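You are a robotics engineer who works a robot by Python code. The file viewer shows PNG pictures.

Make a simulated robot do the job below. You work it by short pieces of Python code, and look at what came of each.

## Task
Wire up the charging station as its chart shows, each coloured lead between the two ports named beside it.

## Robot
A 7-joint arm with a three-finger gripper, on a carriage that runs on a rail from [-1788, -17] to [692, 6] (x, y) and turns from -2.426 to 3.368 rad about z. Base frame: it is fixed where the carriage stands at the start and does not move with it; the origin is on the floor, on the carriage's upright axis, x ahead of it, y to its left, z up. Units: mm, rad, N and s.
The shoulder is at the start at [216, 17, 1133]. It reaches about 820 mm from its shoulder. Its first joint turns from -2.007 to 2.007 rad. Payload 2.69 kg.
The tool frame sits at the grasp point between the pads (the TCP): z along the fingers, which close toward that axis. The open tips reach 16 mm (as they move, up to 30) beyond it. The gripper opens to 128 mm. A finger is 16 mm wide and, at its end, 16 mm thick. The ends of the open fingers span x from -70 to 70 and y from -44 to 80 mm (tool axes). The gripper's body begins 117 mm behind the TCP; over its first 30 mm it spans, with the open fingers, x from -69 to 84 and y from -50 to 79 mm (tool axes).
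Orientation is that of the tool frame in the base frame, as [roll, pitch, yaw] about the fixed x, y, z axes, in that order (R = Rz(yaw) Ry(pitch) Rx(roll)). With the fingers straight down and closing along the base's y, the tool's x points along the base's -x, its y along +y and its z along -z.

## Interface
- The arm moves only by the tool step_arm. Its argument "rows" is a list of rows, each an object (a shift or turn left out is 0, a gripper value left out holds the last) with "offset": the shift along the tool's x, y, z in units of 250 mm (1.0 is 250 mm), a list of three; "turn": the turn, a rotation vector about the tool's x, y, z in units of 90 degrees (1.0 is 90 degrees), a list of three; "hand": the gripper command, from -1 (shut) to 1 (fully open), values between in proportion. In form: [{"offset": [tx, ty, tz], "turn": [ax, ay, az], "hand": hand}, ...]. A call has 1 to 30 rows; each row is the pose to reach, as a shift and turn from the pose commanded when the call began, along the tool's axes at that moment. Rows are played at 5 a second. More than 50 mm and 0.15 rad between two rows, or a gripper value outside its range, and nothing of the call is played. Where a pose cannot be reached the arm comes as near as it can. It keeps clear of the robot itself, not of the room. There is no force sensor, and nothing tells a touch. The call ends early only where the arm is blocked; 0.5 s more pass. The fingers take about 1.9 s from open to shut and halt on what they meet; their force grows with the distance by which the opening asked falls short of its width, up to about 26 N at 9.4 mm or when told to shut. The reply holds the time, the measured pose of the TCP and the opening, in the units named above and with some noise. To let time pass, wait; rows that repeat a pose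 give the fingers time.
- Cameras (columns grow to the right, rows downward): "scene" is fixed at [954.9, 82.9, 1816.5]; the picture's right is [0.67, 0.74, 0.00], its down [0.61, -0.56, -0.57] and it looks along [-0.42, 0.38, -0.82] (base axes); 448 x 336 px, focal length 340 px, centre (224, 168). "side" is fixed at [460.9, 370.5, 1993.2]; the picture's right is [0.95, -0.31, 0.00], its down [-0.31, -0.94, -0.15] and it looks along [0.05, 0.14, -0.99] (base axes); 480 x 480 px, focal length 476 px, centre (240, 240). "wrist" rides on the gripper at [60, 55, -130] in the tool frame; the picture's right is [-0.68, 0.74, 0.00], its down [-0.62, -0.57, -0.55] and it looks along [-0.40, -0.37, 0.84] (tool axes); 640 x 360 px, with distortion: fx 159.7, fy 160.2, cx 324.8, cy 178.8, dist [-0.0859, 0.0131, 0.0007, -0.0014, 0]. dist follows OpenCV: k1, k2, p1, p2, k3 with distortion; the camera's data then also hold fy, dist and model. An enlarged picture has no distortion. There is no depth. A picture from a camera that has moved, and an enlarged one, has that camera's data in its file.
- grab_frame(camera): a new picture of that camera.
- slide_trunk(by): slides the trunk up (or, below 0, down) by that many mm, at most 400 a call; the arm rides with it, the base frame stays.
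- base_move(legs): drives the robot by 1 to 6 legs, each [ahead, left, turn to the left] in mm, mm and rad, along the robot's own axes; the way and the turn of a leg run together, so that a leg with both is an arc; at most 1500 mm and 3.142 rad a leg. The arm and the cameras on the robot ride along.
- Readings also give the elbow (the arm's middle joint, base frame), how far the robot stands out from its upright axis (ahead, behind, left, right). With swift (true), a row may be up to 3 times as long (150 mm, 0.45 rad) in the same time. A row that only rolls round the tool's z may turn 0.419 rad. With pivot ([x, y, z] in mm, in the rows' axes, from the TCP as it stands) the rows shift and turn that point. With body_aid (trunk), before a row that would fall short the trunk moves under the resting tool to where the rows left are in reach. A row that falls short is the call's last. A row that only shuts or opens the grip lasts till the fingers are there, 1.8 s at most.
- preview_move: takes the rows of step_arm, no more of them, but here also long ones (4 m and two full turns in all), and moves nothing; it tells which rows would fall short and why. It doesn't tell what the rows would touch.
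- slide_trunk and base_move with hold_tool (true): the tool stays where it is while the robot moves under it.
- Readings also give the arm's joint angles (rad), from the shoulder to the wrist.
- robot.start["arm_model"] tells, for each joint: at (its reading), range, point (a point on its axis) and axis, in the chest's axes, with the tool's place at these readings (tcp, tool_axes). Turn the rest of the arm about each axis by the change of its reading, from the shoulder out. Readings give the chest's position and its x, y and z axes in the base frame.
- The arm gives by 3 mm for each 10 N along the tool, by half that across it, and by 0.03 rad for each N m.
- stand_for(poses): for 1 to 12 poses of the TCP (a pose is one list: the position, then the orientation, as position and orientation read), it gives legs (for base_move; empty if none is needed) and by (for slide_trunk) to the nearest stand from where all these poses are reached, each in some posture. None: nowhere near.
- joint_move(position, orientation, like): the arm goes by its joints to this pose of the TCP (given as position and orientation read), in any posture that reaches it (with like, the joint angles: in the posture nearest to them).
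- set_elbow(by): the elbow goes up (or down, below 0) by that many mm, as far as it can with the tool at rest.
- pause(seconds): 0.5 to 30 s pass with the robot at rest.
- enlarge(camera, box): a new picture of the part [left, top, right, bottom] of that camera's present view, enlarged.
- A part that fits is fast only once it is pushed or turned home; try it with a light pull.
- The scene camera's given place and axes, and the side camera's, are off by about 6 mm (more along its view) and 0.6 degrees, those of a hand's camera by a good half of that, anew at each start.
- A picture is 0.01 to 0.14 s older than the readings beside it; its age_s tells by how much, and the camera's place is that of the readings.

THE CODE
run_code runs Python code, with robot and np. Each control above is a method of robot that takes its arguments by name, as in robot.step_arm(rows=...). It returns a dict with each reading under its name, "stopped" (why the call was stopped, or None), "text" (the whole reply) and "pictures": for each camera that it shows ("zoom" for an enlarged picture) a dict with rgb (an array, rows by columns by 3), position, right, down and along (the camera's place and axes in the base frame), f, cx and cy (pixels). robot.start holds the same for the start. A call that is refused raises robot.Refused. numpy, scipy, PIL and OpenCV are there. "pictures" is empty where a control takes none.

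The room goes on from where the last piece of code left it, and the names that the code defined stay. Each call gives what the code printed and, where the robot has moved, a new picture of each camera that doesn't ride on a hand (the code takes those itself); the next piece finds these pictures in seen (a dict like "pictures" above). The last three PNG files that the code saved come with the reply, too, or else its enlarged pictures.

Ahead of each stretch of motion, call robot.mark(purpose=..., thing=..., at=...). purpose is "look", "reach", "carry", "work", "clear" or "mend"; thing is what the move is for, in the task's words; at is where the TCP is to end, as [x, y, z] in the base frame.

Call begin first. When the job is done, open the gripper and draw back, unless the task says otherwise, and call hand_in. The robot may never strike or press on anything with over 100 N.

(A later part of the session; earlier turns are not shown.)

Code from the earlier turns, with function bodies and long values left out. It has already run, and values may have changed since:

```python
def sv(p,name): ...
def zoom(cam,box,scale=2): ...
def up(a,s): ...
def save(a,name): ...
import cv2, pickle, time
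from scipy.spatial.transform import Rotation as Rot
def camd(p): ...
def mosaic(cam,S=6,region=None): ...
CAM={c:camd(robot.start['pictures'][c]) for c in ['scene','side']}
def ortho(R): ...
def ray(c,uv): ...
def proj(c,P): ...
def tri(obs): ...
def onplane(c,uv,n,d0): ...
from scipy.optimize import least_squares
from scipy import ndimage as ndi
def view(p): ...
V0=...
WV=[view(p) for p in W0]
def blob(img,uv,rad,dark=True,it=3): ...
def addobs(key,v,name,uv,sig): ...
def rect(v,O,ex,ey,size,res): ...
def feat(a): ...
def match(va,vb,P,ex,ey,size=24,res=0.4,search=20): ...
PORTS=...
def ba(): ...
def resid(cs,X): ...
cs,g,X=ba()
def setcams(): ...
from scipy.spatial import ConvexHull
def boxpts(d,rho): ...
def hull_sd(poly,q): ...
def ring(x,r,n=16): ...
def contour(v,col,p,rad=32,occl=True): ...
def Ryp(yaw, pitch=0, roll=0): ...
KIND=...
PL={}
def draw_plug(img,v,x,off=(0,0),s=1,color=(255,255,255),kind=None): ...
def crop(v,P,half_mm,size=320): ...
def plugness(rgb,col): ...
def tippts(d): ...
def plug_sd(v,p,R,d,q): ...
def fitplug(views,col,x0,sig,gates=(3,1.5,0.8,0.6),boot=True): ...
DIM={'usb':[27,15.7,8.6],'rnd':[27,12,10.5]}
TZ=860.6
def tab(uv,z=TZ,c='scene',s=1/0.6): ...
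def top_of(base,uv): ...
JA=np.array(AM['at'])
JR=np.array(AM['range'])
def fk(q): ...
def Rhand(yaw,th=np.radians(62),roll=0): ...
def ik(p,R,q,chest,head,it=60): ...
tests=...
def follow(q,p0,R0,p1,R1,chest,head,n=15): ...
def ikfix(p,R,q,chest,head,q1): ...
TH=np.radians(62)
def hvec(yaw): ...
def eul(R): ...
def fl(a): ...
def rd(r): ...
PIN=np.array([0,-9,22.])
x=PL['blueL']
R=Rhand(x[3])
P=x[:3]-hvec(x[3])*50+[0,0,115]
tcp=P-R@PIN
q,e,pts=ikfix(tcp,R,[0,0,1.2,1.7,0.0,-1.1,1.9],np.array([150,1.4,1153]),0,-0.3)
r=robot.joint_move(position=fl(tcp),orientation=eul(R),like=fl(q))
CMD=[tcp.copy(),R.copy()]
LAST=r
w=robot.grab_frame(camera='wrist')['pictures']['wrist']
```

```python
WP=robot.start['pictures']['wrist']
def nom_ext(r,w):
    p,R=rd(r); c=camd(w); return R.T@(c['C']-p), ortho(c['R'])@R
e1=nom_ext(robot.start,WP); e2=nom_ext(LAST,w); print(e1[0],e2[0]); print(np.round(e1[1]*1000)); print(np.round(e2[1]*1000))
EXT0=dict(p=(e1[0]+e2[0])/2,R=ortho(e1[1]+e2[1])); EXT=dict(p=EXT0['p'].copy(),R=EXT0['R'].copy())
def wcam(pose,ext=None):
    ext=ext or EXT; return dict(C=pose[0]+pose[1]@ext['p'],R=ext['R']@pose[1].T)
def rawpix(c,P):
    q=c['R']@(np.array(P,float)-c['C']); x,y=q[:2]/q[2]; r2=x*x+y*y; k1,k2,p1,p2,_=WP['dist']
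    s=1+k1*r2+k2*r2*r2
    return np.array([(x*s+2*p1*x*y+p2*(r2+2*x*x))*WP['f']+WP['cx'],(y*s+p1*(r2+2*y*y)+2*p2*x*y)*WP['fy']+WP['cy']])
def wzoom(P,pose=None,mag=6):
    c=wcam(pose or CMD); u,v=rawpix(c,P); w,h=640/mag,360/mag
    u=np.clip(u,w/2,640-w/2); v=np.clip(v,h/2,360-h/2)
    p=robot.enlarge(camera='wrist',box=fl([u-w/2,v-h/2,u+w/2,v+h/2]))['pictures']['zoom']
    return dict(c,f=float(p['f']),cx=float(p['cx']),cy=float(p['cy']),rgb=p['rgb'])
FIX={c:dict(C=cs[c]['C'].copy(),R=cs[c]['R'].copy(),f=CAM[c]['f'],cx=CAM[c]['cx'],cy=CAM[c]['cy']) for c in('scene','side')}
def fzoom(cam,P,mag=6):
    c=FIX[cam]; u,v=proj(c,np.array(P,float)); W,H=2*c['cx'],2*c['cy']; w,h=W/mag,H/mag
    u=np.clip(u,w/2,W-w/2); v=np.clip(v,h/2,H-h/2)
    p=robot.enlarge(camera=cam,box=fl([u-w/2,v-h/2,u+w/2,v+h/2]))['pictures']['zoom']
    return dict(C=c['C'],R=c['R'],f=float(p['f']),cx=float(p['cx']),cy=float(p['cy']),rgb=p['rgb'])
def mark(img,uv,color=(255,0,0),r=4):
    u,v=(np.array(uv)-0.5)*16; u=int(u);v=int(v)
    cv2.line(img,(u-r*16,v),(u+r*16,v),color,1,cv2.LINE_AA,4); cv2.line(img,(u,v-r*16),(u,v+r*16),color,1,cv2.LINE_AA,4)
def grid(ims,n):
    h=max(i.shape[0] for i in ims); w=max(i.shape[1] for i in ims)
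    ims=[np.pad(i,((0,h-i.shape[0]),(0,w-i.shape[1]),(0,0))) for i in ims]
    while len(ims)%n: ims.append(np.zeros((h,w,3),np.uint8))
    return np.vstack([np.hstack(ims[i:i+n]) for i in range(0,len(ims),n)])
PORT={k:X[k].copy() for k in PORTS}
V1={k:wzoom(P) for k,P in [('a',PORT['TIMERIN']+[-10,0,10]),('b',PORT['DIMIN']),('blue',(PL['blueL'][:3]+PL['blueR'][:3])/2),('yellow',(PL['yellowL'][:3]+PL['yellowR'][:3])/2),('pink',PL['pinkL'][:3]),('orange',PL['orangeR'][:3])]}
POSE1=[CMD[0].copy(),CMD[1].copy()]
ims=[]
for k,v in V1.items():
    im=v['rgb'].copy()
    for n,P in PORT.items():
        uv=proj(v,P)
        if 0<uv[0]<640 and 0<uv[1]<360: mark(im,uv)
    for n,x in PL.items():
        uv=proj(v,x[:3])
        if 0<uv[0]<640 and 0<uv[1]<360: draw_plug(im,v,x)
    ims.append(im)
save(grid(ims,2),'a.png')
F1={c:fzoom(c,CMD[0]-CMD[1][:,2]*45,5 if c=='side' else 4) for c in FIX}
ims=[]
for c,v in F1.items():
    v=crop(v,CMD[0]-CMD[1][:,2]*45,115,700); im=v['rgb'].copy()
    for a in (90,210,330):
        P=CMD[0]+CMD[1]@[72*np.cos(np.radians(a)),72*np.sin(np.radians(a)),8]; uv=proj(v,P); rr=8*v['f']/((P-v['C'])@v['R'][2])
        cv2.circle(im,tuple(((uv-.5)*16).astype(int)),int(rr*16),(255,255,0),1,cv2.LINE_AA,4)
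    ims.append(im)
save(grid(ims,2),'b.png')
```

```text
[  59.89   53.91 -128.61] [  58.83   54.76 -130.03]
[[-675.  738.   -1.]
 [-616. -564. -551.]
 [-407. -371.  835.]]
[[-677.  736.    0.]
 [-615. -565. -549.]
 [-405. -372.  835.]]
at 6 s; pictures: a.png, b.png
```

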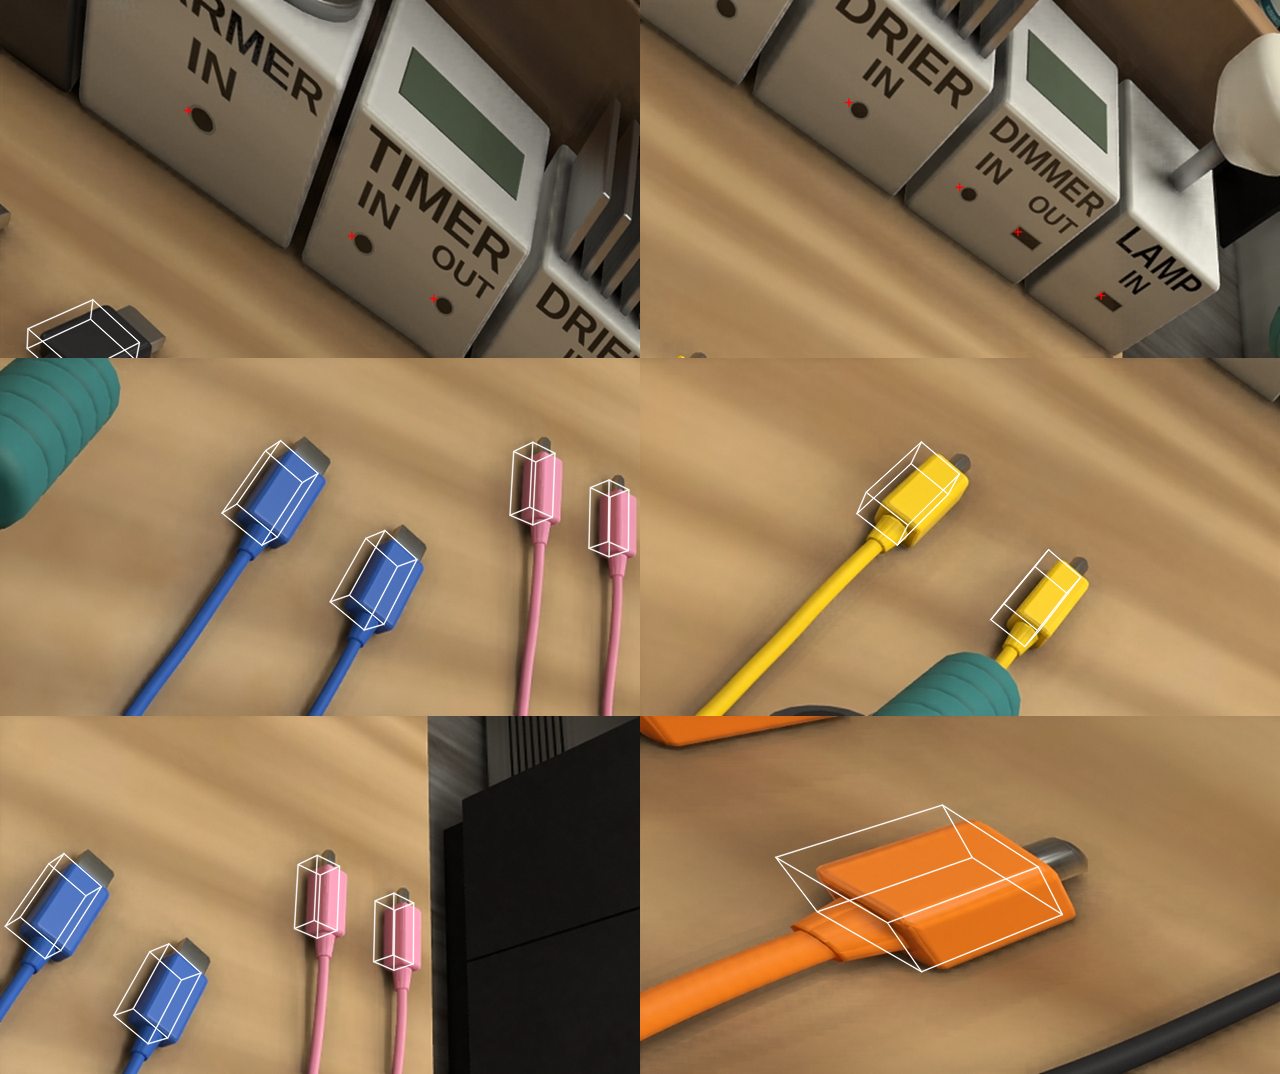

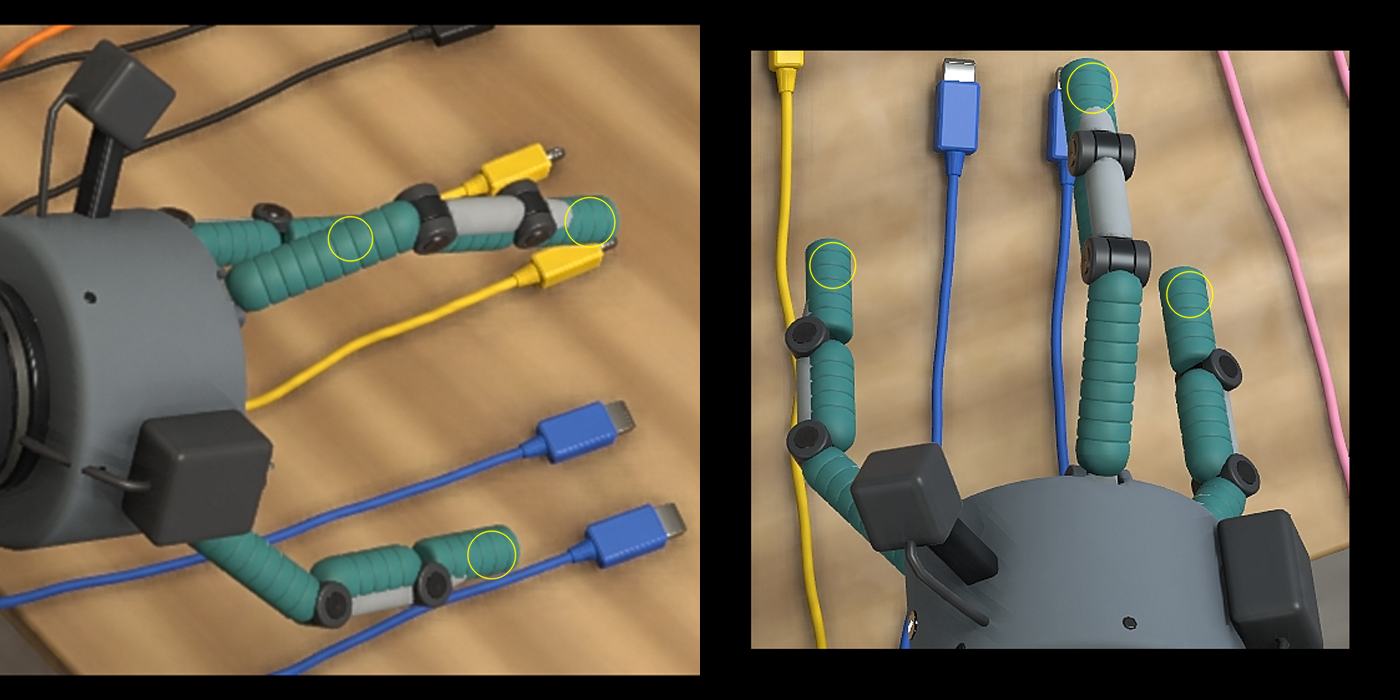

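```python
from scipy.interpolate import PchipInterpolator
HAND=[1.0]
def hcmd(w): return float(np.clip(2*w/128-1,-1,1))
def mkrows(poses,hands=None):
    rows=[]
    for i,(p,R) in enumerate(poses):
        d={'offset':fl(CMD[1].T@(p-CMD[0])/250),'turn':fl(Rot.from_matrix(CMD[1].T@R).as_rotvec()/(np.pi/2))}
        if hands is not None and hands[i] is not None: d['hand']=float(hands[i])
        rows.append(d)
    return rows
def plan(wps,step=30,astep=0.11,nmin=2,ease=True,pivot=None):
    # smooth path through waypoints [(tcp,R)], from the commanded pose; interpolates the pinch point
    pv=PIN if pivot is None else pivot
    W=[(CMD[0],CMD[1])]+list(wps)
    Y=np.array([np.r_[p+R@pv,Rot.from_matrix(R@CMD[1].T).as_rotvec()] for p,R in W])
    seg=np.maximum(np.maximum(np.linalg.norm(np.diff(Y[:,:3],axis=0),axis=1)/step,np.linalg.norm(np.diff(Y[:,3:],axis=0),axis=1)/astep),1e-3)
    s=np.r_[0,np.cumsum(seg)]; f=PchipInterpolator(s,Y)
    n=max(nmin,int(np.ceil(s[-1]+(1.5 if ease else 0))))
    while True:
        w=np.ones(n)
        if ease and n>=3: w[0]=0.55; w[-1]=0.35; w[-2]=min(w[-2],0.75)
        u=np.cumsum(w)/w.sum()*s[-1]; y=f(u); out=[]
        for a in y:
            R=Rot.from_rotvec(a[3:]).as_matrix()@CMD[1]; out.append((a[:3]-R@pv,R))
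        pp=[W[0]]+out
        if all(np.linalg.norm(b[0]-a[0])<48 and Rot.from_matrix(a[1].T@b[1]).magnitude()<0.145 for a,b in zip(pp,pp[1:])): return out
        n+=1
LOG=[]
def run(poses,hands=None,quiet=False,check=False):
    global LAST
    assert len(poses)<=30,len(poses)
    rows=mkrows(poses,hands)
    if check:
        t=robot.preview_move(rows=rows)['text']; print('preview:',t)
    r=robot.step_arm(rows=rows); LAST=r
    if hands is not None:
        hs=[h for h in hands if h is not None]
        if hs: HAND[0]=hs[-1]
    CMD[0],CMD[1]=poses[-1][0].copy(),poses[-1][1].copy()
    p,R=rd(r); dp=p-CMD[0]; dr=Rot.from_matrix(R@CMD[1].T).as_rotvec()
    LOG.append((r['time'],CMD[0].copy(),CMD[1].copy(),p,R,r['grip_width']))
    if r['stopped']: print('STOPPED',r['stopped'],r['text'])
    if not quiet: print('t',r['time'],'err',dp,'mrad',(dr*1000).round(),'w',r['grip_width'],'q',r['joint angles'])
    return r
x=PL['blueL']; R=Rhand(x[3]); P=x[:3]-hvec(x[3])*20+[0,0,36]
ps=plan([(P-R@PIN,R)],step=12)
print(len(ps)); r=run(ps,[hcmd(30)]*len(ps),check=True); print(r['text']); print(r['pictures'].keys())
w=robot.grab_frame(camera='wrist')['pictures']['wrist']; save(up(w['rgb'],2),'a.png')
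F2={c:fzoom(c,CMD[0],6) for c in FIX}; POSE2=[CMD[0].copy(),CMD[1].copy()]; R2=r
save(grid([crop(v,CMD[0]-CMD[1][:,2]*10,70,700)['rgb'] for v in F2.values()],2),'b.png')
```

```text
9
preview: every row is in reach
t 8.1 err [ 0.25 -0.65 -0.6 ] mrad [1. 2. 5.] w 30.0 q [-0.251, -0.255, 1.028, 1.911, -0.456, -1.087, 2.021]
time: 8.1
position: [762.3, 438.2, 919.0]
orientation: [2.059, -0.002, 2.746]
grip_width: 30.0
joint angles: [-0.251, -0.255, 1.028, 1.911, -0.456, -1.087, 2.021]
elbow: [595.1, 171.8, 1273.6]
joints allow a turn about the tool's z of: [0.873, -5.061]
trunk travel left (down, up): [-770.0, 220.0]
robot x, y, heading: [154.7, 2.6, 0.004]
stands out: [750.0, 2152.0, 475.0, 219.0]
chest position: [152.3, 1.6, 1152.7]
chest axes: [[1.0, 0.0031, -0.0001], [-0.0031, 1.0, -0.0001], [0.0001, 0.0001, 1.0]]
dict_keys([])
at 8 s; pictures: scene, side, a.png, b.png
```

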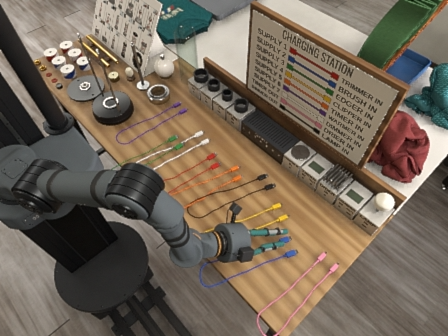

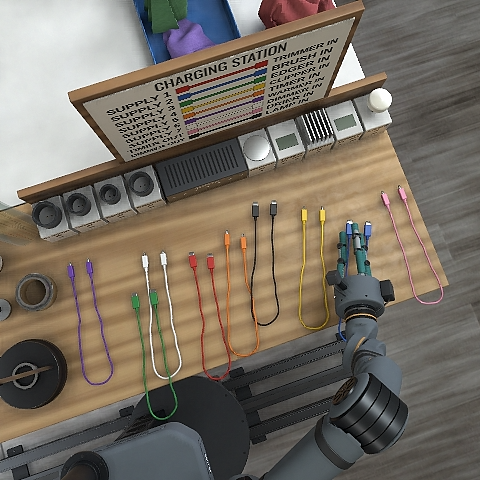

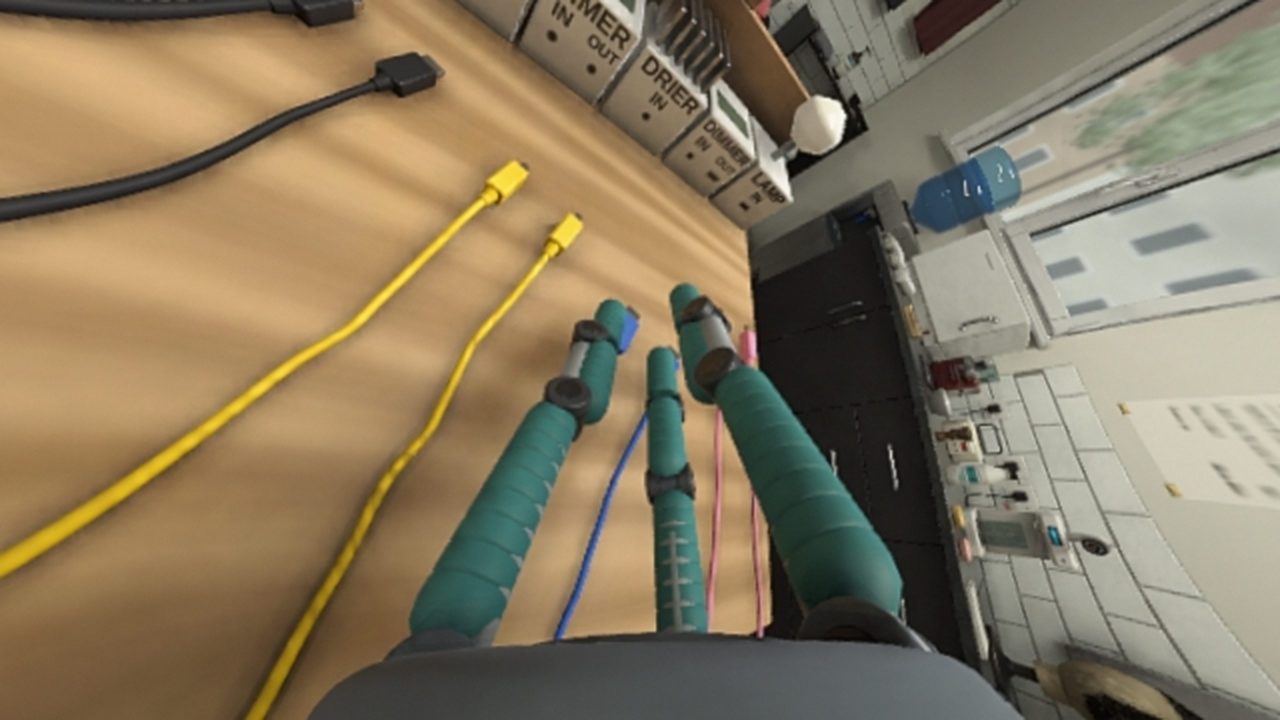

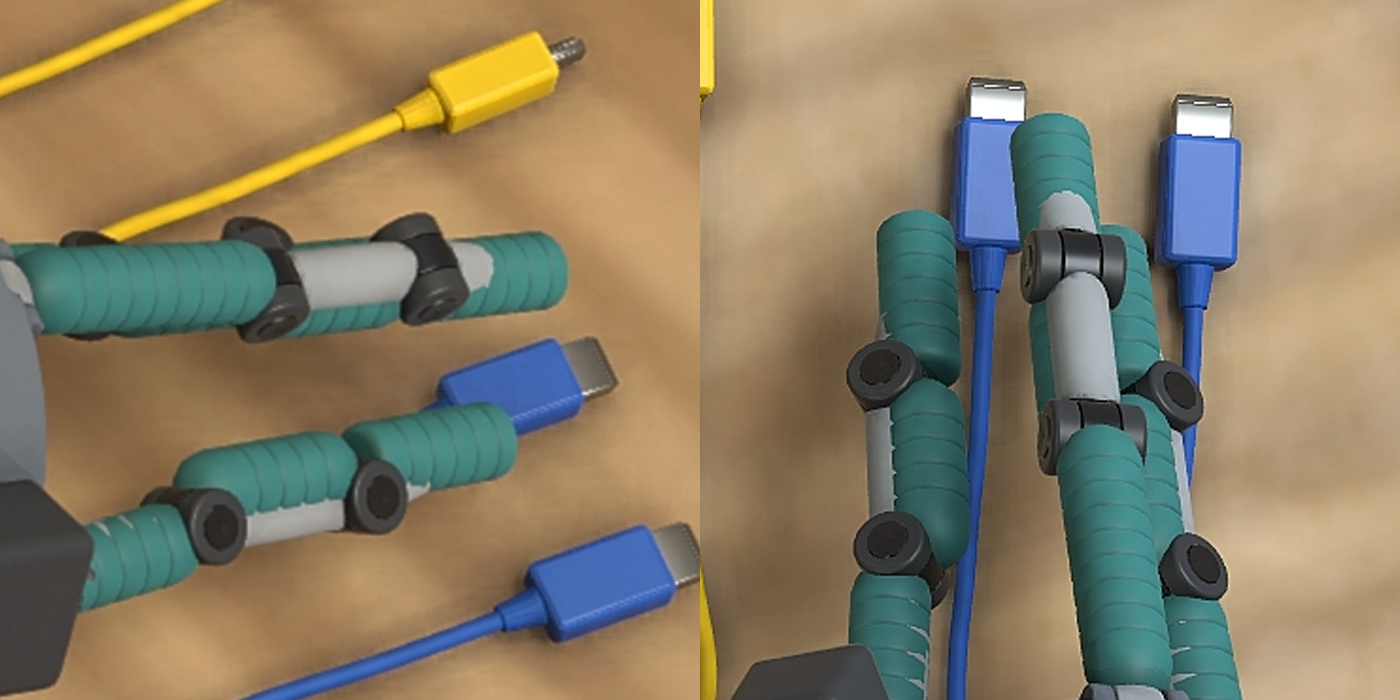

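```python
G0,G1=g[0],g[1]; EX=np.array([1,G1,0])/np.hypot(1,G1); EY=np.array([-G1,1,0])/np.hypot(1,G1); EZ=np.array([0,0,1.]); YAW0=np.arctan(G1)
def facept(x,z): return np.array([x,G0+G1*(x-500),z])
FEAT=[]
for k,P in PORT.items():
    usb=k in('TRIMMER','EDGER','BRUSH','S1','S2','S3','DIMOUT','LAMP')
    FEAT.append((k,facept(P[0],P[2]),(20 if usb else 14,13)))
    FEAT.append((k+'_l',facept(P[0],P[2]+17),(14 if k[0]=='S' else 26 if 'OUT' in k else 20,15)))
for nm,xc in [('CLIPPER',121.7),('TRIMMER',195.3),('EDGER',268.9),('BRUSH',342.6),('SUP',483.7),('WARMER',619),('TIMER',691.5),('DRIER',764),('DIMMER',836.7),('LAMP',909)]:
    for dx in(-14,14): FEAT.append((nm+'_t%d'%dx,facept(xc+dx,886+32.5),(26,12)))
RES=0.2
def ffeat(a,b=2.2):
    g=np.log(cv2.cvtColor(a,cv2.COLOR_RGB2GRAY).astype(np.float32)+12); return cv2.GaussianBlur(g,(0,0),b)-cv2.GaussianBlur(g,(0,0),14)
def frect(v,P,w,h): return rect(v,P-EX*w/2+EZ*h/2,EX,-EZ,(w+1e-6,h+1e-6),RES)
TPL={n:ffeat(frect(V0['scene'],P,s[0]+8,s[1]+8),1.2)[20:-20,20:-20] for n,P,s in FEAT}
def inview(v,P,m=0):
    q=v['R']@(P-v['C'])
    if q[2]<20: return False
    uv=proj(v,P); H,W=v['rgb'].shape[:2]; return m<uv[0]<W-m and m<uv[1]<H-m
def facematch(v,search=5,thr=0.72):
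    out=[]
    for n,P,(w,h) in FEAT:
        if not all(inview(v,P+EX*a*w/2+EZ*b*h/2) for a in(-1,1) for b in(-1,1)): continue
        B=ffeat(frect(v,P,w+2*search,h+2*search)); c=cv2.matchTemplate(B,TPL[n],cv2.TM_CCOEFF_NORMED); j,i=np.unravel_index(c.argmax(),c.shape)
        if c.max()<thr or min(i,j)==0 or i==c.shape[1]-1 or j==c.shape[0]-1: continue
        di=0.5*(c[j,i-1]-c[j,i+1])/(c[j,i-1]-2*c[j,i]+c[j,i+1]); dj=0.5*(c[j-1,i]-c[j+1,i])/(c[j-1,i]-2*c[j,i]+c[j+1,i])
        Q=P+EX*((i+di)*RES-search)-EZ*((j+dj)*RES-search); q=v['R']@(Q-v['C'])
        out.append((n,P,q/np.linalg.norm(q),c.max()))
    return out
def plugobs(v,names):
    out=[]
    for n in names:
        x=PL[n]
        if not inview(v,x[:3],30): continue
        d=ray(v,proj(v,x[:3])); y=x.copy(); y[6:]=DIM[KIND[n[:-1]]]
        y,e,m=fitplug([v],n[:-1],y,[2,2,.5,.01,.001,.001,.01,.01,.01],gates=(5,2,0.8))
        q=v['R']@(y[:3]-v['C'])
        if m[0]>60: out.append((n,x[:3].copy(),q/np.linalg.norm(q),1))
    return out
def solvepose(pose,obs,sp=3,sr=0.008,so=0.25,ext=None):
    def un(z): return [pose[0]+z[:3]*sp,Rot.from_rotvec(z[3:]*sr).as_matrix()@pose[1]]
    Pw=np.array([o[1] for o in obs]); D=np.array([o[2] for o in obs])
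    def res(z):
        c=wcam(un(z),ext); q=(Pw-c['C'])@c['R'].T; return np.r_[z,(np.cross(q,D)/so).ravel()]
    s=least_squares(res,np.zeros(6),loss='soft_l1',f_scale=2)
    cov=np.linalg.inv(s.jac.T@s.jac)
    return un(s.x),np.linalg.norm(s.fun[6:].reshape(-1,3),axis=1)*so,np.sqrt(np.diag(cov))[:3]*sp
V2={k:wzoom(P) for k,P in [('a',PORT['TIMEROUT']+[0,0,10]),('b',PORT['DIMIN']+[0,0,10]),('blue',PL['blueL'][:3]),('yellow',(PL['yellowL'][:3]+PL['yellowR'][:3])/2),('black',PL['blackR'][:3]),('tips',CMD[0]+CMD[1]@[0,0,15])]}
POSE0=list(rd(robot.start)); POSE0=[np.array([444.6,159.2,1193.8]),np.diag([-1.,1,-1])]
c0=wcam(POSE0)
for v in WV: v.update(c0)
OB=[]
for pose,vs in [(POSE0,WV),(POSE1,list(V1.values())),(POSE2,list(V2.values()))]:
    ob=[]
    for v in vs: ob+=facematch(v,9,0.7)+plugobs(v,['blueL','yellowL','yellowR','orangeR','orangeL']+(['pinkL','blueR'] if pose is POSE1 else []) if pose is not POSE2 else ['yellowL','yellowR'])
    ps,e,sd=solvepose(pose,ob,10,0.03); OB.append(ob)
    print(len(ob),'dp',ps[0]-pose[0],'tool',pose[1].T@(wcam(ps)['C']-wcam(pose)['C']),'dr',(pose[1].T@Rot.from_matrix(ps[1]@pose[1].T).as_rotvec()*1000).round(1),'sd',sd); print([(o[0],round(a,2)) for o,a in zip(ob,e.tolist()) if a>0.4],np.median(e))
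```

```text
32 dp [ 0.44 -1.76 -2.39] tool [-0.92 -2.97  1.68] dr [-8.1  4.7 -2.6] sd [0.48 0.65 0.87]
[('blueL', 0.78)] 0.1567773096041381
31 dp [-2.92  0.56 -2.19] tool [ 2.21 -2.89 -0.12] dr [-5.1  5.4 -0. ] sd [0.25 0.16 0.29]
[('WARMER', 0.4)] 0.14102592695228985
20 dp [-3.75 -0.33 -1.73] tool [ 2.03 -3.07 -1.63] dr [-5.2 10.3 -0.8] sd [0.26 0.31 0.77]
[] 0.12334829709463216
at 8 s; pictures: 134_zoom.png, 135_zoom.png, 136_zoom.png
```

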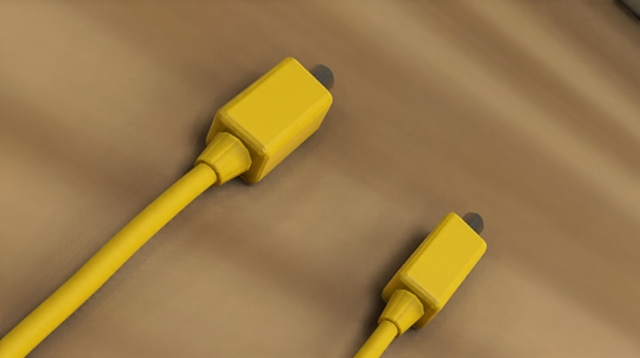

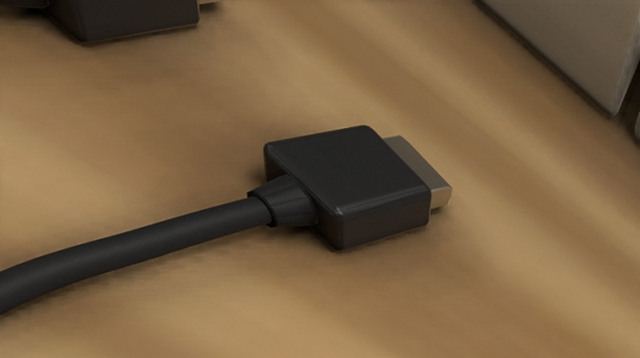

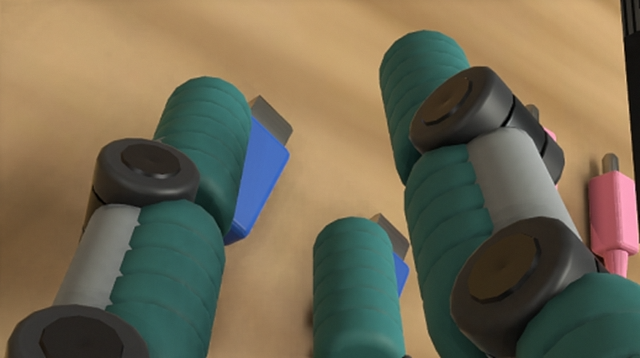

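```python
EXT['R']=EXT0['R']@Rot.from_rotvec(np.array([-6.0,6.0,-1.0])/1000).as_matrix().T
EXT['p']=EXT0['p']+[1.0,-3.0,0]
def tealness(rgb):
    a=cv2.GaussianBlur(rgb.astype(np.float32),(0,0),0.6); R,G,B=a[...,0],a[...,1],a[...,2]; s=R+G+B+10
    return np.clip(np.minimum(((G-R)/s+0.08)/0.28,((G-B)/s+0.12)/0.16),0,1)
def zc(f):
    pts=[]; a,b=f[:,:-1],f[:,1:]; j,i=np.nonzero(a*b<0); pts.append(np.c_[i+a[j,i]/(a[j,i]-b[j,i]),j])
    a,b=f[:-1],f[1:]; j,i=np.nonzero(a*b<0); pts.append(np.c_[i,j+a[j,i]/(a[j,i]-b[j,i])]); return np.vstack(pts)+0.5
def fingerpts(az,r,zt,cr=5,rad=8,ln=20,tilt=0):
    t=np.arange(24)*2*np.pi/24; out=[]
    prof=[(zt-ln,rad)]+[(zt-cr+cr*np.sin(a),rad-cr+cr*np.cos(a)) for a in np.linspace(0,np.pi/2,5)]
    for z,q in prof:
        rr=r+tilt*(z-zt+8); out.append(np.c_[rr*np.cos(az)+q*np.cos(t),rr*np.sin(az)+q*np.sin(t),np.full(24,z)])
    return np.vstack(out)
AZ=np.radians([90,210,330])
ps2,_,_=solvepose(POSE2,OB[2],10,0.004); print(ps2[0]-POSE2[0])
vw=dict(V2['tips'],**wcam(ps2)); views=[vw,F2['scene'],F2['side']]; QQ=[zc(tealness(v['rgb'])-0.5) for v in views]
def fsd(v,y,q):
    out=[];far=[]
    for az in AZ:
        P=ps2[0]+(fingerpts(az,y[3],30,y[4],y[5],tilt=y[6])+y[:3])@ps2[1].T; k=((P.mean(0)-v['C'])@v['R'][2])/v['f']; uv=proj(v,P)
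        out.append(hull_sd(uv,q)*k); far.append(hull_sd(uv[:24],q)*k)
    out=np.array(out); return out[np.abs(out).argmin(0),np.arange(len(q))],np.min(far,0)
y=np.array([0,0,0,23,5,8,0.])
for gt in(3,1.5,0.8,0.5):
    S=[]
    for v,q in zip(views,QQ):
        d,far=fsd(v,y,q); S.append(q[(np.abs(d)<gt)&(far>1.5)][::2])
    s=least_squares(lambda y:np.concatenate([fsd(v,y,q)[0]/0.2 for v,q in zip(views,S)]+[[y[6]/0.1]]),y,loss='cauchy'); y=s.x; print(y,[len(q) for q in S],np.median(np.abs(s.fun))*0.2)
ims=[]
for v in views:
    v=crop(v,ps2[0]+ps2[1]@[0,0,20],42,480); im=v['rgb'].copy()
    for az in AZ:
        uv=proj(v,ps2[0]+(fingerpts(az,y[3],30,y[4],y[5],tilt=y[6])+y[:3])@ps2[1].T); h=uv[ConvexHull(uv).vertices]
        cv2.polylines(im,[((h-.5)*16).astype(np.int32)],True,(255,255,0),1,cv2.LINE_AA,4)
    ims.append(im)
save(grid(ims,3),'a.png'); FY=y.copy()
```

```text
[-2.06 -0.55  0.41]
[ 0.41 -1.   -0.74 22.95  1.75  7.68 -0.02] [344, 141, 187] 0.08778376748288039
[ 0.45 -0.95 -0.09 22.94  2.74  7.67 -0.02] [317, 112, 172] 0.06280409313590292
[ 0.44 -0.95 -0.13 22.93  2.72  7.7  -0.02] [309, 104, 168] 0.06240400184545343
[ 0.46 -0.94 -0.02 22.95  2.89  7.67 -0.02] [309, 103, 167] 0.054039259194248505
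at 8 s; pictures: a.png
```

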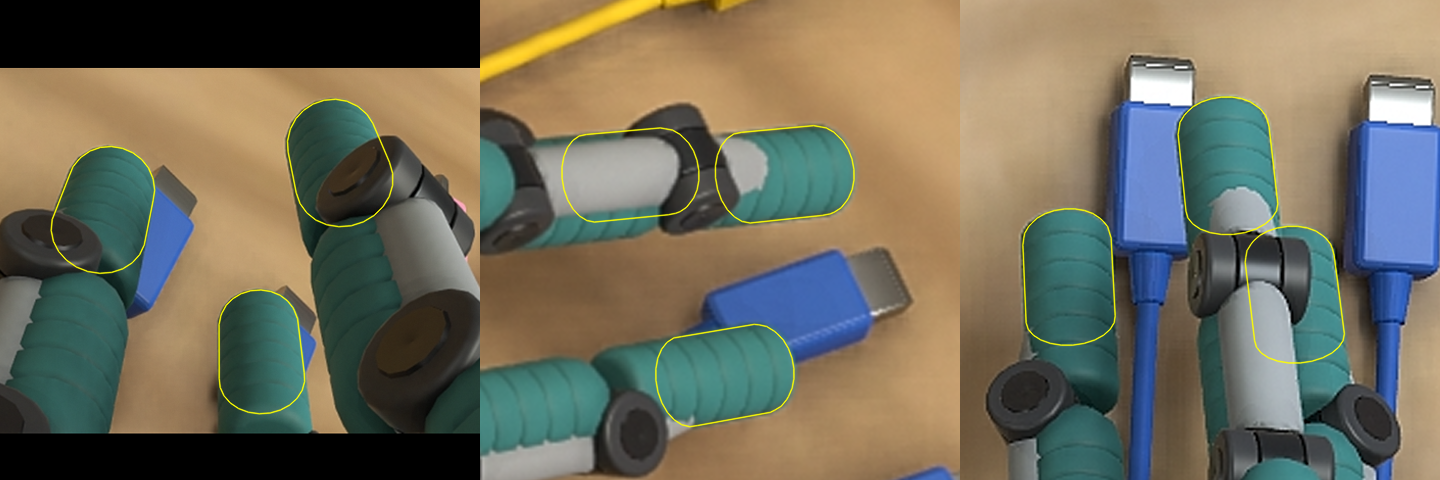

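```python
EXT['p']=EXT['p']-FY[:3]
OFF=[np.zeros(3),np.eye(3)]
def setoff(ps): OFF[0]=ps[0]-CMD[0]; OFF[1]=ps[1]@CMD[1].T
def est(): return [CMD[0]+OFF[0],OFF[1]@CMD[1]]
def tocmd(p,R): return (p-OFF[0],OFF[1].T@R)
ps2,e,sd=solvepose(POSE2,OB[2],10,0.004); setoff(ps2); print(OFF[0],Rot.from_matrix(OFF[1]).as_rotvec()*1000,EXT['p'])
x=PL['blueL'].copy(); x[6:]=DIM['usb']; x[2]=TZ+4.3
y,e,m=fitplug([dict(V2['blue'],**wcam(ps2)),F2['scene'],F2['side']],'blue',x,[2,2,.3,.05,.001,.001,.01,.01,.01],gates=(1.5,0.8)); print(y-x,e,m)
def pinv(w): return np.array([0,-(w+16)/np.sqrt(3)/2,22.])
def grasp_pose(x,px,hz,th=TH,dyaw=0,lat=0,w=None):
    R=Rhand(x[3]+dyaw,th); h=hvec(x[3]); P=np.array([x[0],x[1],TZ+hz])+h*px+np.cross(EZ,h)*lat
    return P-R@pinv(w or x[7]),R
gp,gR=grasp_pose(y,-10,9.0); h=hvec(y[3]); print(gp)
robot.mark(purpose='reach',thing='blue lead, first plug',at=fl(gp))
ps=plan([tocmd(gp+[0,0,14]-h*2,gR),tocmd(gp+[0,0,0.8],gR)],step=9); hs=[hcmd(25)]*len(ps)
ps+=[tocmd(gp,gR)]*4; hs+=[hcmd(10)]*4
r=run(ps,hs)
def peek(name='a.png',half=42,cams=('scene','side'),size=480,P=None):
    e=est(); P=e[0]+e[1]@[0,-4,28] if P is None else P
    vs=[wzoom(P,e)]+[fzoom(c,P) for c in cams]
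    save(grid([crop(v,P,half,size)['rgb'] for v in vs],len(vs)),name); return vs
VG=peek()
```

```text
[-2.67 -0.79 -0.4 ] [0.25 2.02 3.32] [  59.9    52.28 -129.31]
[ 0.1   0.13  0.62  0.   -0.    0.   -0.   -0.08  0.  ] 0.16782052966999494 [222, 155, 103]
[766.12 448.22 887.99]
t 15.3 err [-0.09 -0.31  0.91] mrad [ 2.  3. -3.] w 19.2 q [-0.271, -0.248, 1.14, 1.812, -0.424, -1.094, 2.011]
at 16 s; pictures: scene, side, a.png
```

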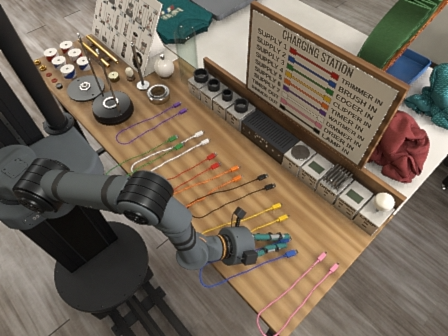

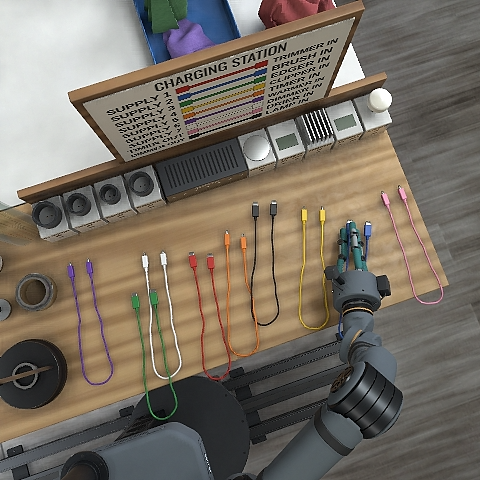

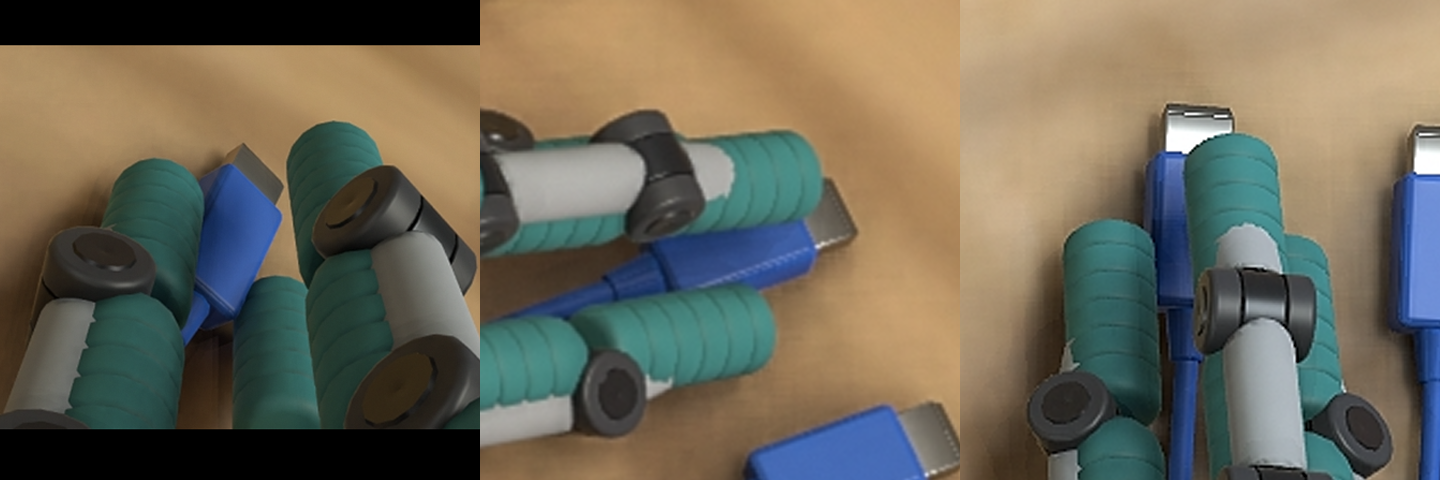

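```python
def to_tool(x,pose): return pose[1].T@(x[:3]-pose[0]), pose[1].T@Ryp(*x[3:6])
def from_tool(ih,pose,dim):
    R=pose[1]@ih[1]; a=Rot.from_matrix(R).as_euler('ZYX'); return np.r_[pose[0]+pose[1]@ih[0],a[0]-np.pi/2,-a[1],a[2],dim]
def fit_inhand(vw,col,ih0,pose,others=(),sp=(0.25,1.5,1.5),sr=(0.04,0.08,0.03),gates=(3,1.5,0.8,0.6)):
    # plug pose in the tool frame; sr about the plug's roll, pitch, yaw axes
    dim=np.array(DIM[KIND[col]],float); views=[dict(vw,**wcam(pose))]+list(others); sp=np.array(sp); sr=np.array(sr)
    def un(z): return ih0[0]+z[:3]*sp, ih0[1]@Rot.from_rotvec(z[3:]*sr).as_matrix()
    def sd(v,z,q):
        p,R=un(z); sb,st=plug_sd(v,pose[0]+pose[1]@p,pose[1]@R,dim,q); return np.minimum(sb,st),st
    Q=[contour(v,col,pose[0]+pose[1]@ih0[0]) for v in views]; z=np.zeros(6)
    for gt in gates:
        S=[]
        for v,q in zip(views,Q):
            s0,st=sd(v,z,q); m=np.abs(s0)<gt
            if gt<1: m&=st>0.8
            if col in('black','white'):
                p,R=un(z); p=pose[0]+pose[1]@p; k=((p-v['C'])@v['R'][2])/v['f']; m&=hull_sd(proj(v,p+tippts(dim)@(pose[1]@R).T),q)*k>-9
            qq=q[m]; S.append(qq[::max(1,len(qq)//150)])
        s=least_squares(lambda z:np.concatenate([z]+[sd(v,z,q)[0]/0.5 for v,q in zip(views,S) if len(q)]),z,loss='cauchy',f_scale=max(0.6,gt/2),max_nfev=30); z=s.x
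    return un(z),np.median(np.abs(s.fun[6:]))*0.5,[len(q) for q in S]
def overlay(v,x,half=36,size=480,P=None,ports=()):
    R=Ryp(*x[3:6]); cv=crop(v,x[:3]+R[:,0]*8 if P is None else P,half,size); im=cv['rgb'].copy(); draw_plug(im,cv,x)
    uv=proj(cv,x[:3]+tippts(x[6:])@R.T); hh=uv[ConvexHull(uv).vertices]; cv2.polylines(im,[((hh-.5)*16).astype(np.int32)],True,(255,255,0),1,cv2.LINE_AA,4)
    for k in ports: mark(im,proj(cv,PORT[k]))
    return im
def showih(ih,R=None):
    # in a frame of the untilted hand: right, forward, up from the pinch
    A=Rhand(0); x=from_tool(ih,[-A@PIN,A],[0,0,0]); return 'inhand rel PIN %s ypr %s'%(x[:3],np.degrees(x[3:6]))
IH=to_tool(y,est()); print(showih(IH))
IH1,e,m=fit_inhand(VG[0],'blue',IH,est()); print(showih(IH1),e,m)
R=Rhand(YAW0); 
robot.mark(purpose='carry',thing='blue lead, first plug, to BRUSH IN',at=fl(PORT['BRUSH']-EY*24-R@PIN))
R1=Rhand(-0.33); P1=gp+gR@PIN+[-15,20,70]
run(plan([tocmd(gp+[0,2,20],gR),tocmd(P1-R1@PIN,R1)],step=22))
e=est(); vw=wzoom(e[0]+e[1]@[0,-4,28],e); oth=[fzoom(c,e[0]+e[1]@[0,-4,28]) for c in FIX]
IH2,er,m=fit_inhand(vw,'blue',IH1,e); print(showih(IH2),er,m)
xx=from_tool(IH2,e,DIM['usb']); save(grid([overlay(v,xx) for v in [vw]+oth],3),'a.png')
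```

```text
inhand rel PIN [ 0.    9.94 -4.19] ypr [ 0.   -0.01  0.08]
inhand rel PIN [ 2.39 13.64 -9.58] ypr [2.63 1.55 2.53] 0.09659171383754106 [268]
t 17.1 err [-0.46  2.16  0.61] mrad [-2.  1. -2.] w 19.2 q [-0.342, -0.18, 0.922, 1.878, -0.62, -0.981, 2.126]
inhand rel PIN [ 2.4  13.95 -9.93] ypr [1.48 2.04 1.98] 0.05569414947963236 [261]
at 17 s; pictures: scene, side, a.png
```

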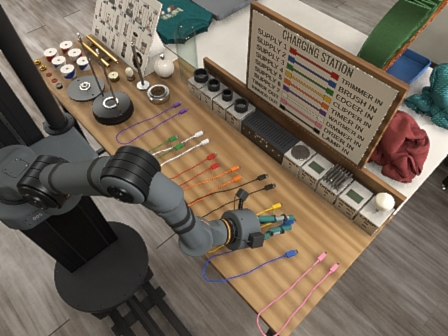

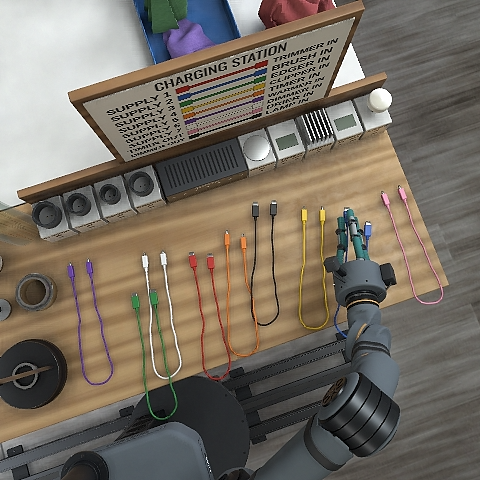

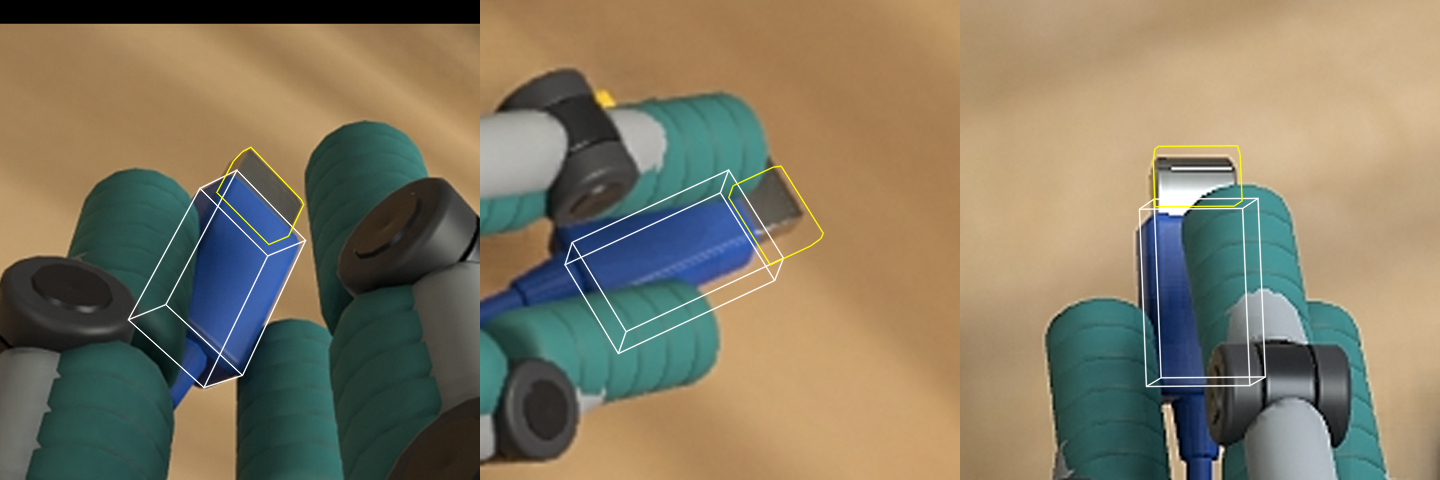

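```python
ps1,_,_=solvepose(POSE1,OB[1],10,0.004)
def robust(r,c): return np.sign(r)*c*np.sqrt(np.log1p((r/c)**2))
for n,vs in [('blueL',[dict(V1['blue'],**wcam(ps1))]),('blueR',[dict(V1['blue'],**wcam(ps1))]),('blackR',[dict(V2['black'],**wcam(ps2))]),('yellowL',[dict(V1['yellow'],**wcam(ps1)),dict(V2['yellow'],**wcam(ps2))]),('orangeR',[dict(V1['orange'],**wcam(ps1))]),('pinkL',[dict(V1['pink'],**wcam(ps1))])]:
  for RHO in (1.0,1.8):
    col=n[:-1]; x=PL[n].copy(); x[6:]=DIM[KIND[col]]; x[2]=TZ+x[8]/2
    x,e,m=fitplug(vs,col,x,[2,2,.05,.02,.001,.001,.01,.01,.01],gates=(3,1.5))
    x,e,m=fitplug(vs,col,x,[2,2,.05,.02,.001,.001,1,1,1],gates=(1.2,0.7,0.5))
    print(n,RHO,x[:3]-PL[n][:3],x[6:],round(e,3),m)
RHO=1.0
save(grid([crop(dict(V2['black'],**wcam(ps2)),PL['blackR'][:3],40,600)['rgb'],crop(vw,e_[0] if False else est()[0]+est()[1]@[0,-4,28],26,600)['rgb']],2),'a.png')
```

```text
blueL 1.0 [ 0.2  -0.06 -0.41] [26.79 14.94 10.29] 0.141 [331]
blueL 1.8 [ 0.18 -0.13 -0.42] [26.28 15.18 10.78] 0.181 [328]
blueR 1.0 [ 0.13  0.03 -0.4 ] [26.27 14.9  10.33] 0.124 [300]
blueR 1.8 [ 0.13  0.01 -0.41] [26.82 15.34 10.68] 0.122 [304]
blackR 1.0 [-0.71  0.28  0.63] [26.09 15.72  8.44] 0.085 [150]
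blackR 1.8 [-1.15  1.26  0.66] [25.4  15.72  8.47] 0.101 [131]
yellowL 1.0 [-0.01  0.03 -0.18] [26.41 12.19 11.49] 0.134 [328, 218]
yellowL 1.8 [-0.06 -0.01 -0.17] [26.9  12.67 12.07] 0.121 [330, 221]
orangeR 1.0 [ 2.05 -2.68  4.09] [27.03 12.15 11.58] 0.106 [228]
orangeR 1.8 [ 3.46 -4.5   6.68] [27.19 13.37 11.83] 0.109 [229]
pinkL 1.0 [ 0.37  0.01 -0.39] [26.96 10.71 11.64] 0.121 [204]
pinkL 1.8 [ 0.38 -0.01 -0.39] [27.42 11.2  12.1 ] 0.108 [202]
at 17 s; pictures: a.png
```

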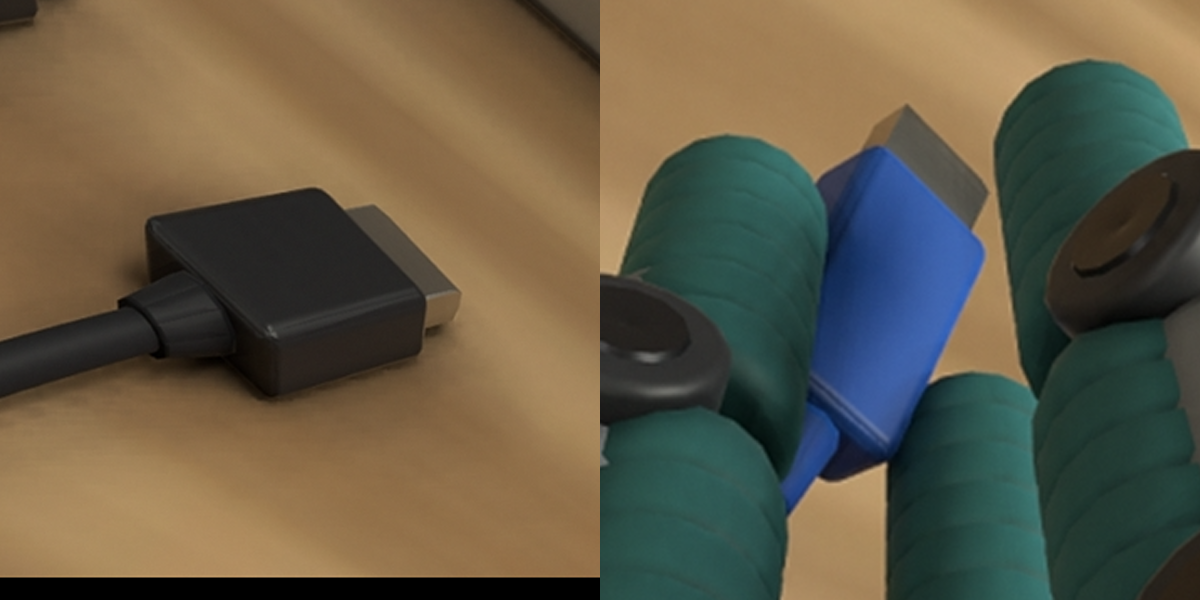

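```python
def tealmask(rgb,it=3):
    s=rgb.astype(np.float32); teal=(s[...,1]>s[...,0]*1.25+3)&(s[...,2]>s[...,0]*1.2+3)&(s[...,2]>0.76*s[...,1])&(s[...,2]<1.12*s[...,1])
    return ndi.binary_dilation(ndi.binary_opening(teal,iterations=2),iterations=it)
def silpts(v,P,rho,step=0.7):
    k=((P.mean(0)-v['C'])@v['R'][2])/v['f']; uv=proj(v,P); h=uv[ConvexHull(uv).vertices]; out=[];nn=[]
    for a,b in zip(h,np.roll(h,-1,0)):
        L=np.linalg.norm(b-a); m=int(L*k/step)
        if m<1: continue
        n=np.array([(b-a)[1],-(b-a)[0]])/L
        for t in (np.arange(m)+.5)/m: out.append(a+(b-a)*t+n*rho/k); nn.append(n)
    return np.array(out),np.array(nn),k
def sph(rho):
    d=np.array([[a,b,c] for a in(0,.5,1) for b in(0,.5,1) for c in(0,.5,1) if max(a,b,c)==1]); return d/np.linalg.norm(d,axis=1)[:,None]*rho
def rbox(d,rho=1.0):
    s=sph(rho); return np.vstack([(np.array(d)/2-rho+s)*[sx,sy,sz] for sx in(-1,1) for sy in(-1,1) for sz in(-1,1)])
def bootpts(d): return np.vstack([ring(-d[0]/2,4),ring(-d[0]/2-10,2.6)])
def edges(v,p,R,d,col,rng,part='body',extra=None):
    if 'lab' not in v: v['lab']=cv2.GaussianBlur(v['rgb'].astype(np.float32),(0,0),0.7)
    if 'teal' not in v: v['teal']=tealmask(v['rgb'])
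    P=p+(rbox(d) if part=='body' else tippts(d))@R.T; q,n,k=silpts(v,P,0)
    H,W=v['rgb'].shape[:2]; ok=(q[:,0]>8)&(q[:,0]<W-8)&(q[:,1]>8)&(q[:,1]<H-8)
    if part=='body':
        ok&=hull_sd(proj(v,p+bootpts(d)@R.T),q)*k>0.6
        if (v['C']-p)@R[:,0]>d[0]/2: ok&=hull_sd(proj(v,p+tippts(d)@R.T),q)*k>0.5
    else: ok&=hull_sd(proj(v,p+rbox(d)@R.T),q)*k>0.8
    q,n=q[ok],n[ok]
    if len(q)==0: return q
    ts=np.arange(-rng/k-1,rng/k+1.01,0.5); S=(q[:,None]+ts[None,:,None]*n[:,None]-0.5).astype(np.float32)
    prof=cv2.remap(v['lab'],S[...,0],S[...,1],cv2.INTER_LINEAR); gr=np.linalg.norm(prof[:,2:]-prof[:,:-2],axis=2)
    if part=='body':
        pn=plugness(prof.clip(0,255),col); gp_=np.clip(pn[:,:-2]-pn[:,2:],0,None); gp_=ndi.maximum_filter1d(gp_,5,axis=1); gr=gr*(gp_>0.08)
    j=gr[:,1:-1].argmax(1)+1; i=np.arange(len(q)); a,b,c=gr[i,j-1],gr[i,j],gr[i,j+1]
    t=ts[j+1]+0.5*np.clip(0.5*(a-c)/np.minimum(a-2*b+c,-1e-6),-1,1); e=q+t[:,None]*n
    good=(b>6)&(b>=a)&(b>=c)
    ins=(e-n*0.5/k-0.5).round().astype(int).clip(0,[W-1,H-1]); ee=(e-0.5).round().astype(int).clip(0,[W-1,H-1])
    good&=~v['teal'][ee[:,1],ee[:,0]]&~v['teal'][ins[:,1],ins[:,0]]
    return e[good]
def psd(v,p,R,d,q,part='body'):
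    k=((p-v['C'])@v['R'][2])/v['f']; return hull_sd(proj(v,p+(rbox(d) if part=='body' else tippts(d))@R.T),q)*k
def refit(views,col,un,nz,rngs=(1.2,0.7,0.5),tip=False,so=0.4):
    z=np.zeros(nz)
    for rg in rngs:
        p,R,d=un(z); E=[(v,pt,edges(v,p,R,d,col,rg,pt)) for v in views for pt in(('body','tip') if tip else('body',))]
        def res(z):
            p,R,d=un(z); return np.concatenate([z]+[robust(psd(v,p,R,d,q,pt),0.25)/so for v,pt,q in E if len(q)])
        s=least_squares(res,z,max_nfev=15); z=s.x
    return z,np.median(np.abs(s.fun[nz:]))*so,[len(q) for _,_,q in E],E
SUB=lambda v,P:crop(v,P,34,int(68*v['f']/((P-v['C'])@v['R'][2])))
for n,vs in [('blueL',[dict(V1['blue'],**wcam(ps1))]),('blueR',[dict(V1['blue'],**wcam(ps1))]),('blackR',[dict(V2['black'],**wcam(ps2))]),('blackL',[]),('redL',[]),('redR',[]),('greenL',[]),('yellowL',[dict(V1['yellow'],**wcam(ps1)),dict(V2['yellow'],**wcam(ps2))]),('orangeR',[dict(V1['orange'],**wcam(ps1))]),('pinkL',[dict(V1['pink'],**wcam(ps1))]),('purpleL',[]),('whiteR',[])]:
    col=n[:-1]; x0=PL[n].copy(); x0[6:]=DIM[KIND[col]]; vs=vs+[SUB(V0[c],x0[:3]) for c in V0]
    un=lambda z:(x0[:3]+z[:3]*2,Ryp(x0[3]+z[3]*.05),x0[6:]+z[4:7]*2)
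    z,e,m,E=refit(vs,col,un,7,(1.5,1,0.6,0.5)); p,R,d=un(z); print(n,p,d,'bottom %.2f'%(p[2]-d[2]/2),round(e,3),m)
save(np.zeros((8,8,3),np.uint8),'a.png')
```

```text
blueL [775.64 471.17 865.06] [27.23 15.4   9.34] bottom 860.39 0.061 [96, 99, 98]
blueR [815.88 454.1  865.05] [27.19 15.34  9.54] bottom 860.28 0.064 [96, 101, 101]
blackR [617.66 573.4  865.45] [27.01 15.38  8.8 ] bottom 861.05 0.083 [96, 69, 97]
blackL [575.47 584.21 865.62] [25.66 15.55  7.73] bottom 861.75 0.052 [76, 93]
redL [395.44 514.52 865.06] [27.32 15.46  8.71] bottom 860.71 0.064 [99, 93]
redR [434.47 497.74 865.11] [27.38 15.46  8.95] bottom 860.64 0.071 [99, 95]
greenL [239.32 464.69 864.94] [27.3  15.64  8.9 ] bottom 860.50 0.065 [100, 100]
yellowL [682.78 536.92 866.14] [27.36 11.64 10.81] bottom 860.73 0.072 [89, 89, 92, 87]
orangeR [522.84 518.27 865.97] [27.28 11.78 10.73] bottom 860.60 0.064 [133, 82, 87]
pinkL [882.74 512.22 866.21] [27.28 11.47 11.13] bottom 860.65 0.071 [89, 87, 91]
purpleL [115.06 581.26 866.29] [27.26 11.61 10.9 ] bottom 860.84 0.074 [94, 89]
whiteR [331.04 541.14 865.94] [26.73 11.77 10.52] bottom 860.68 0.056 [87, 83]
at 17 s; pictures: a.png
```

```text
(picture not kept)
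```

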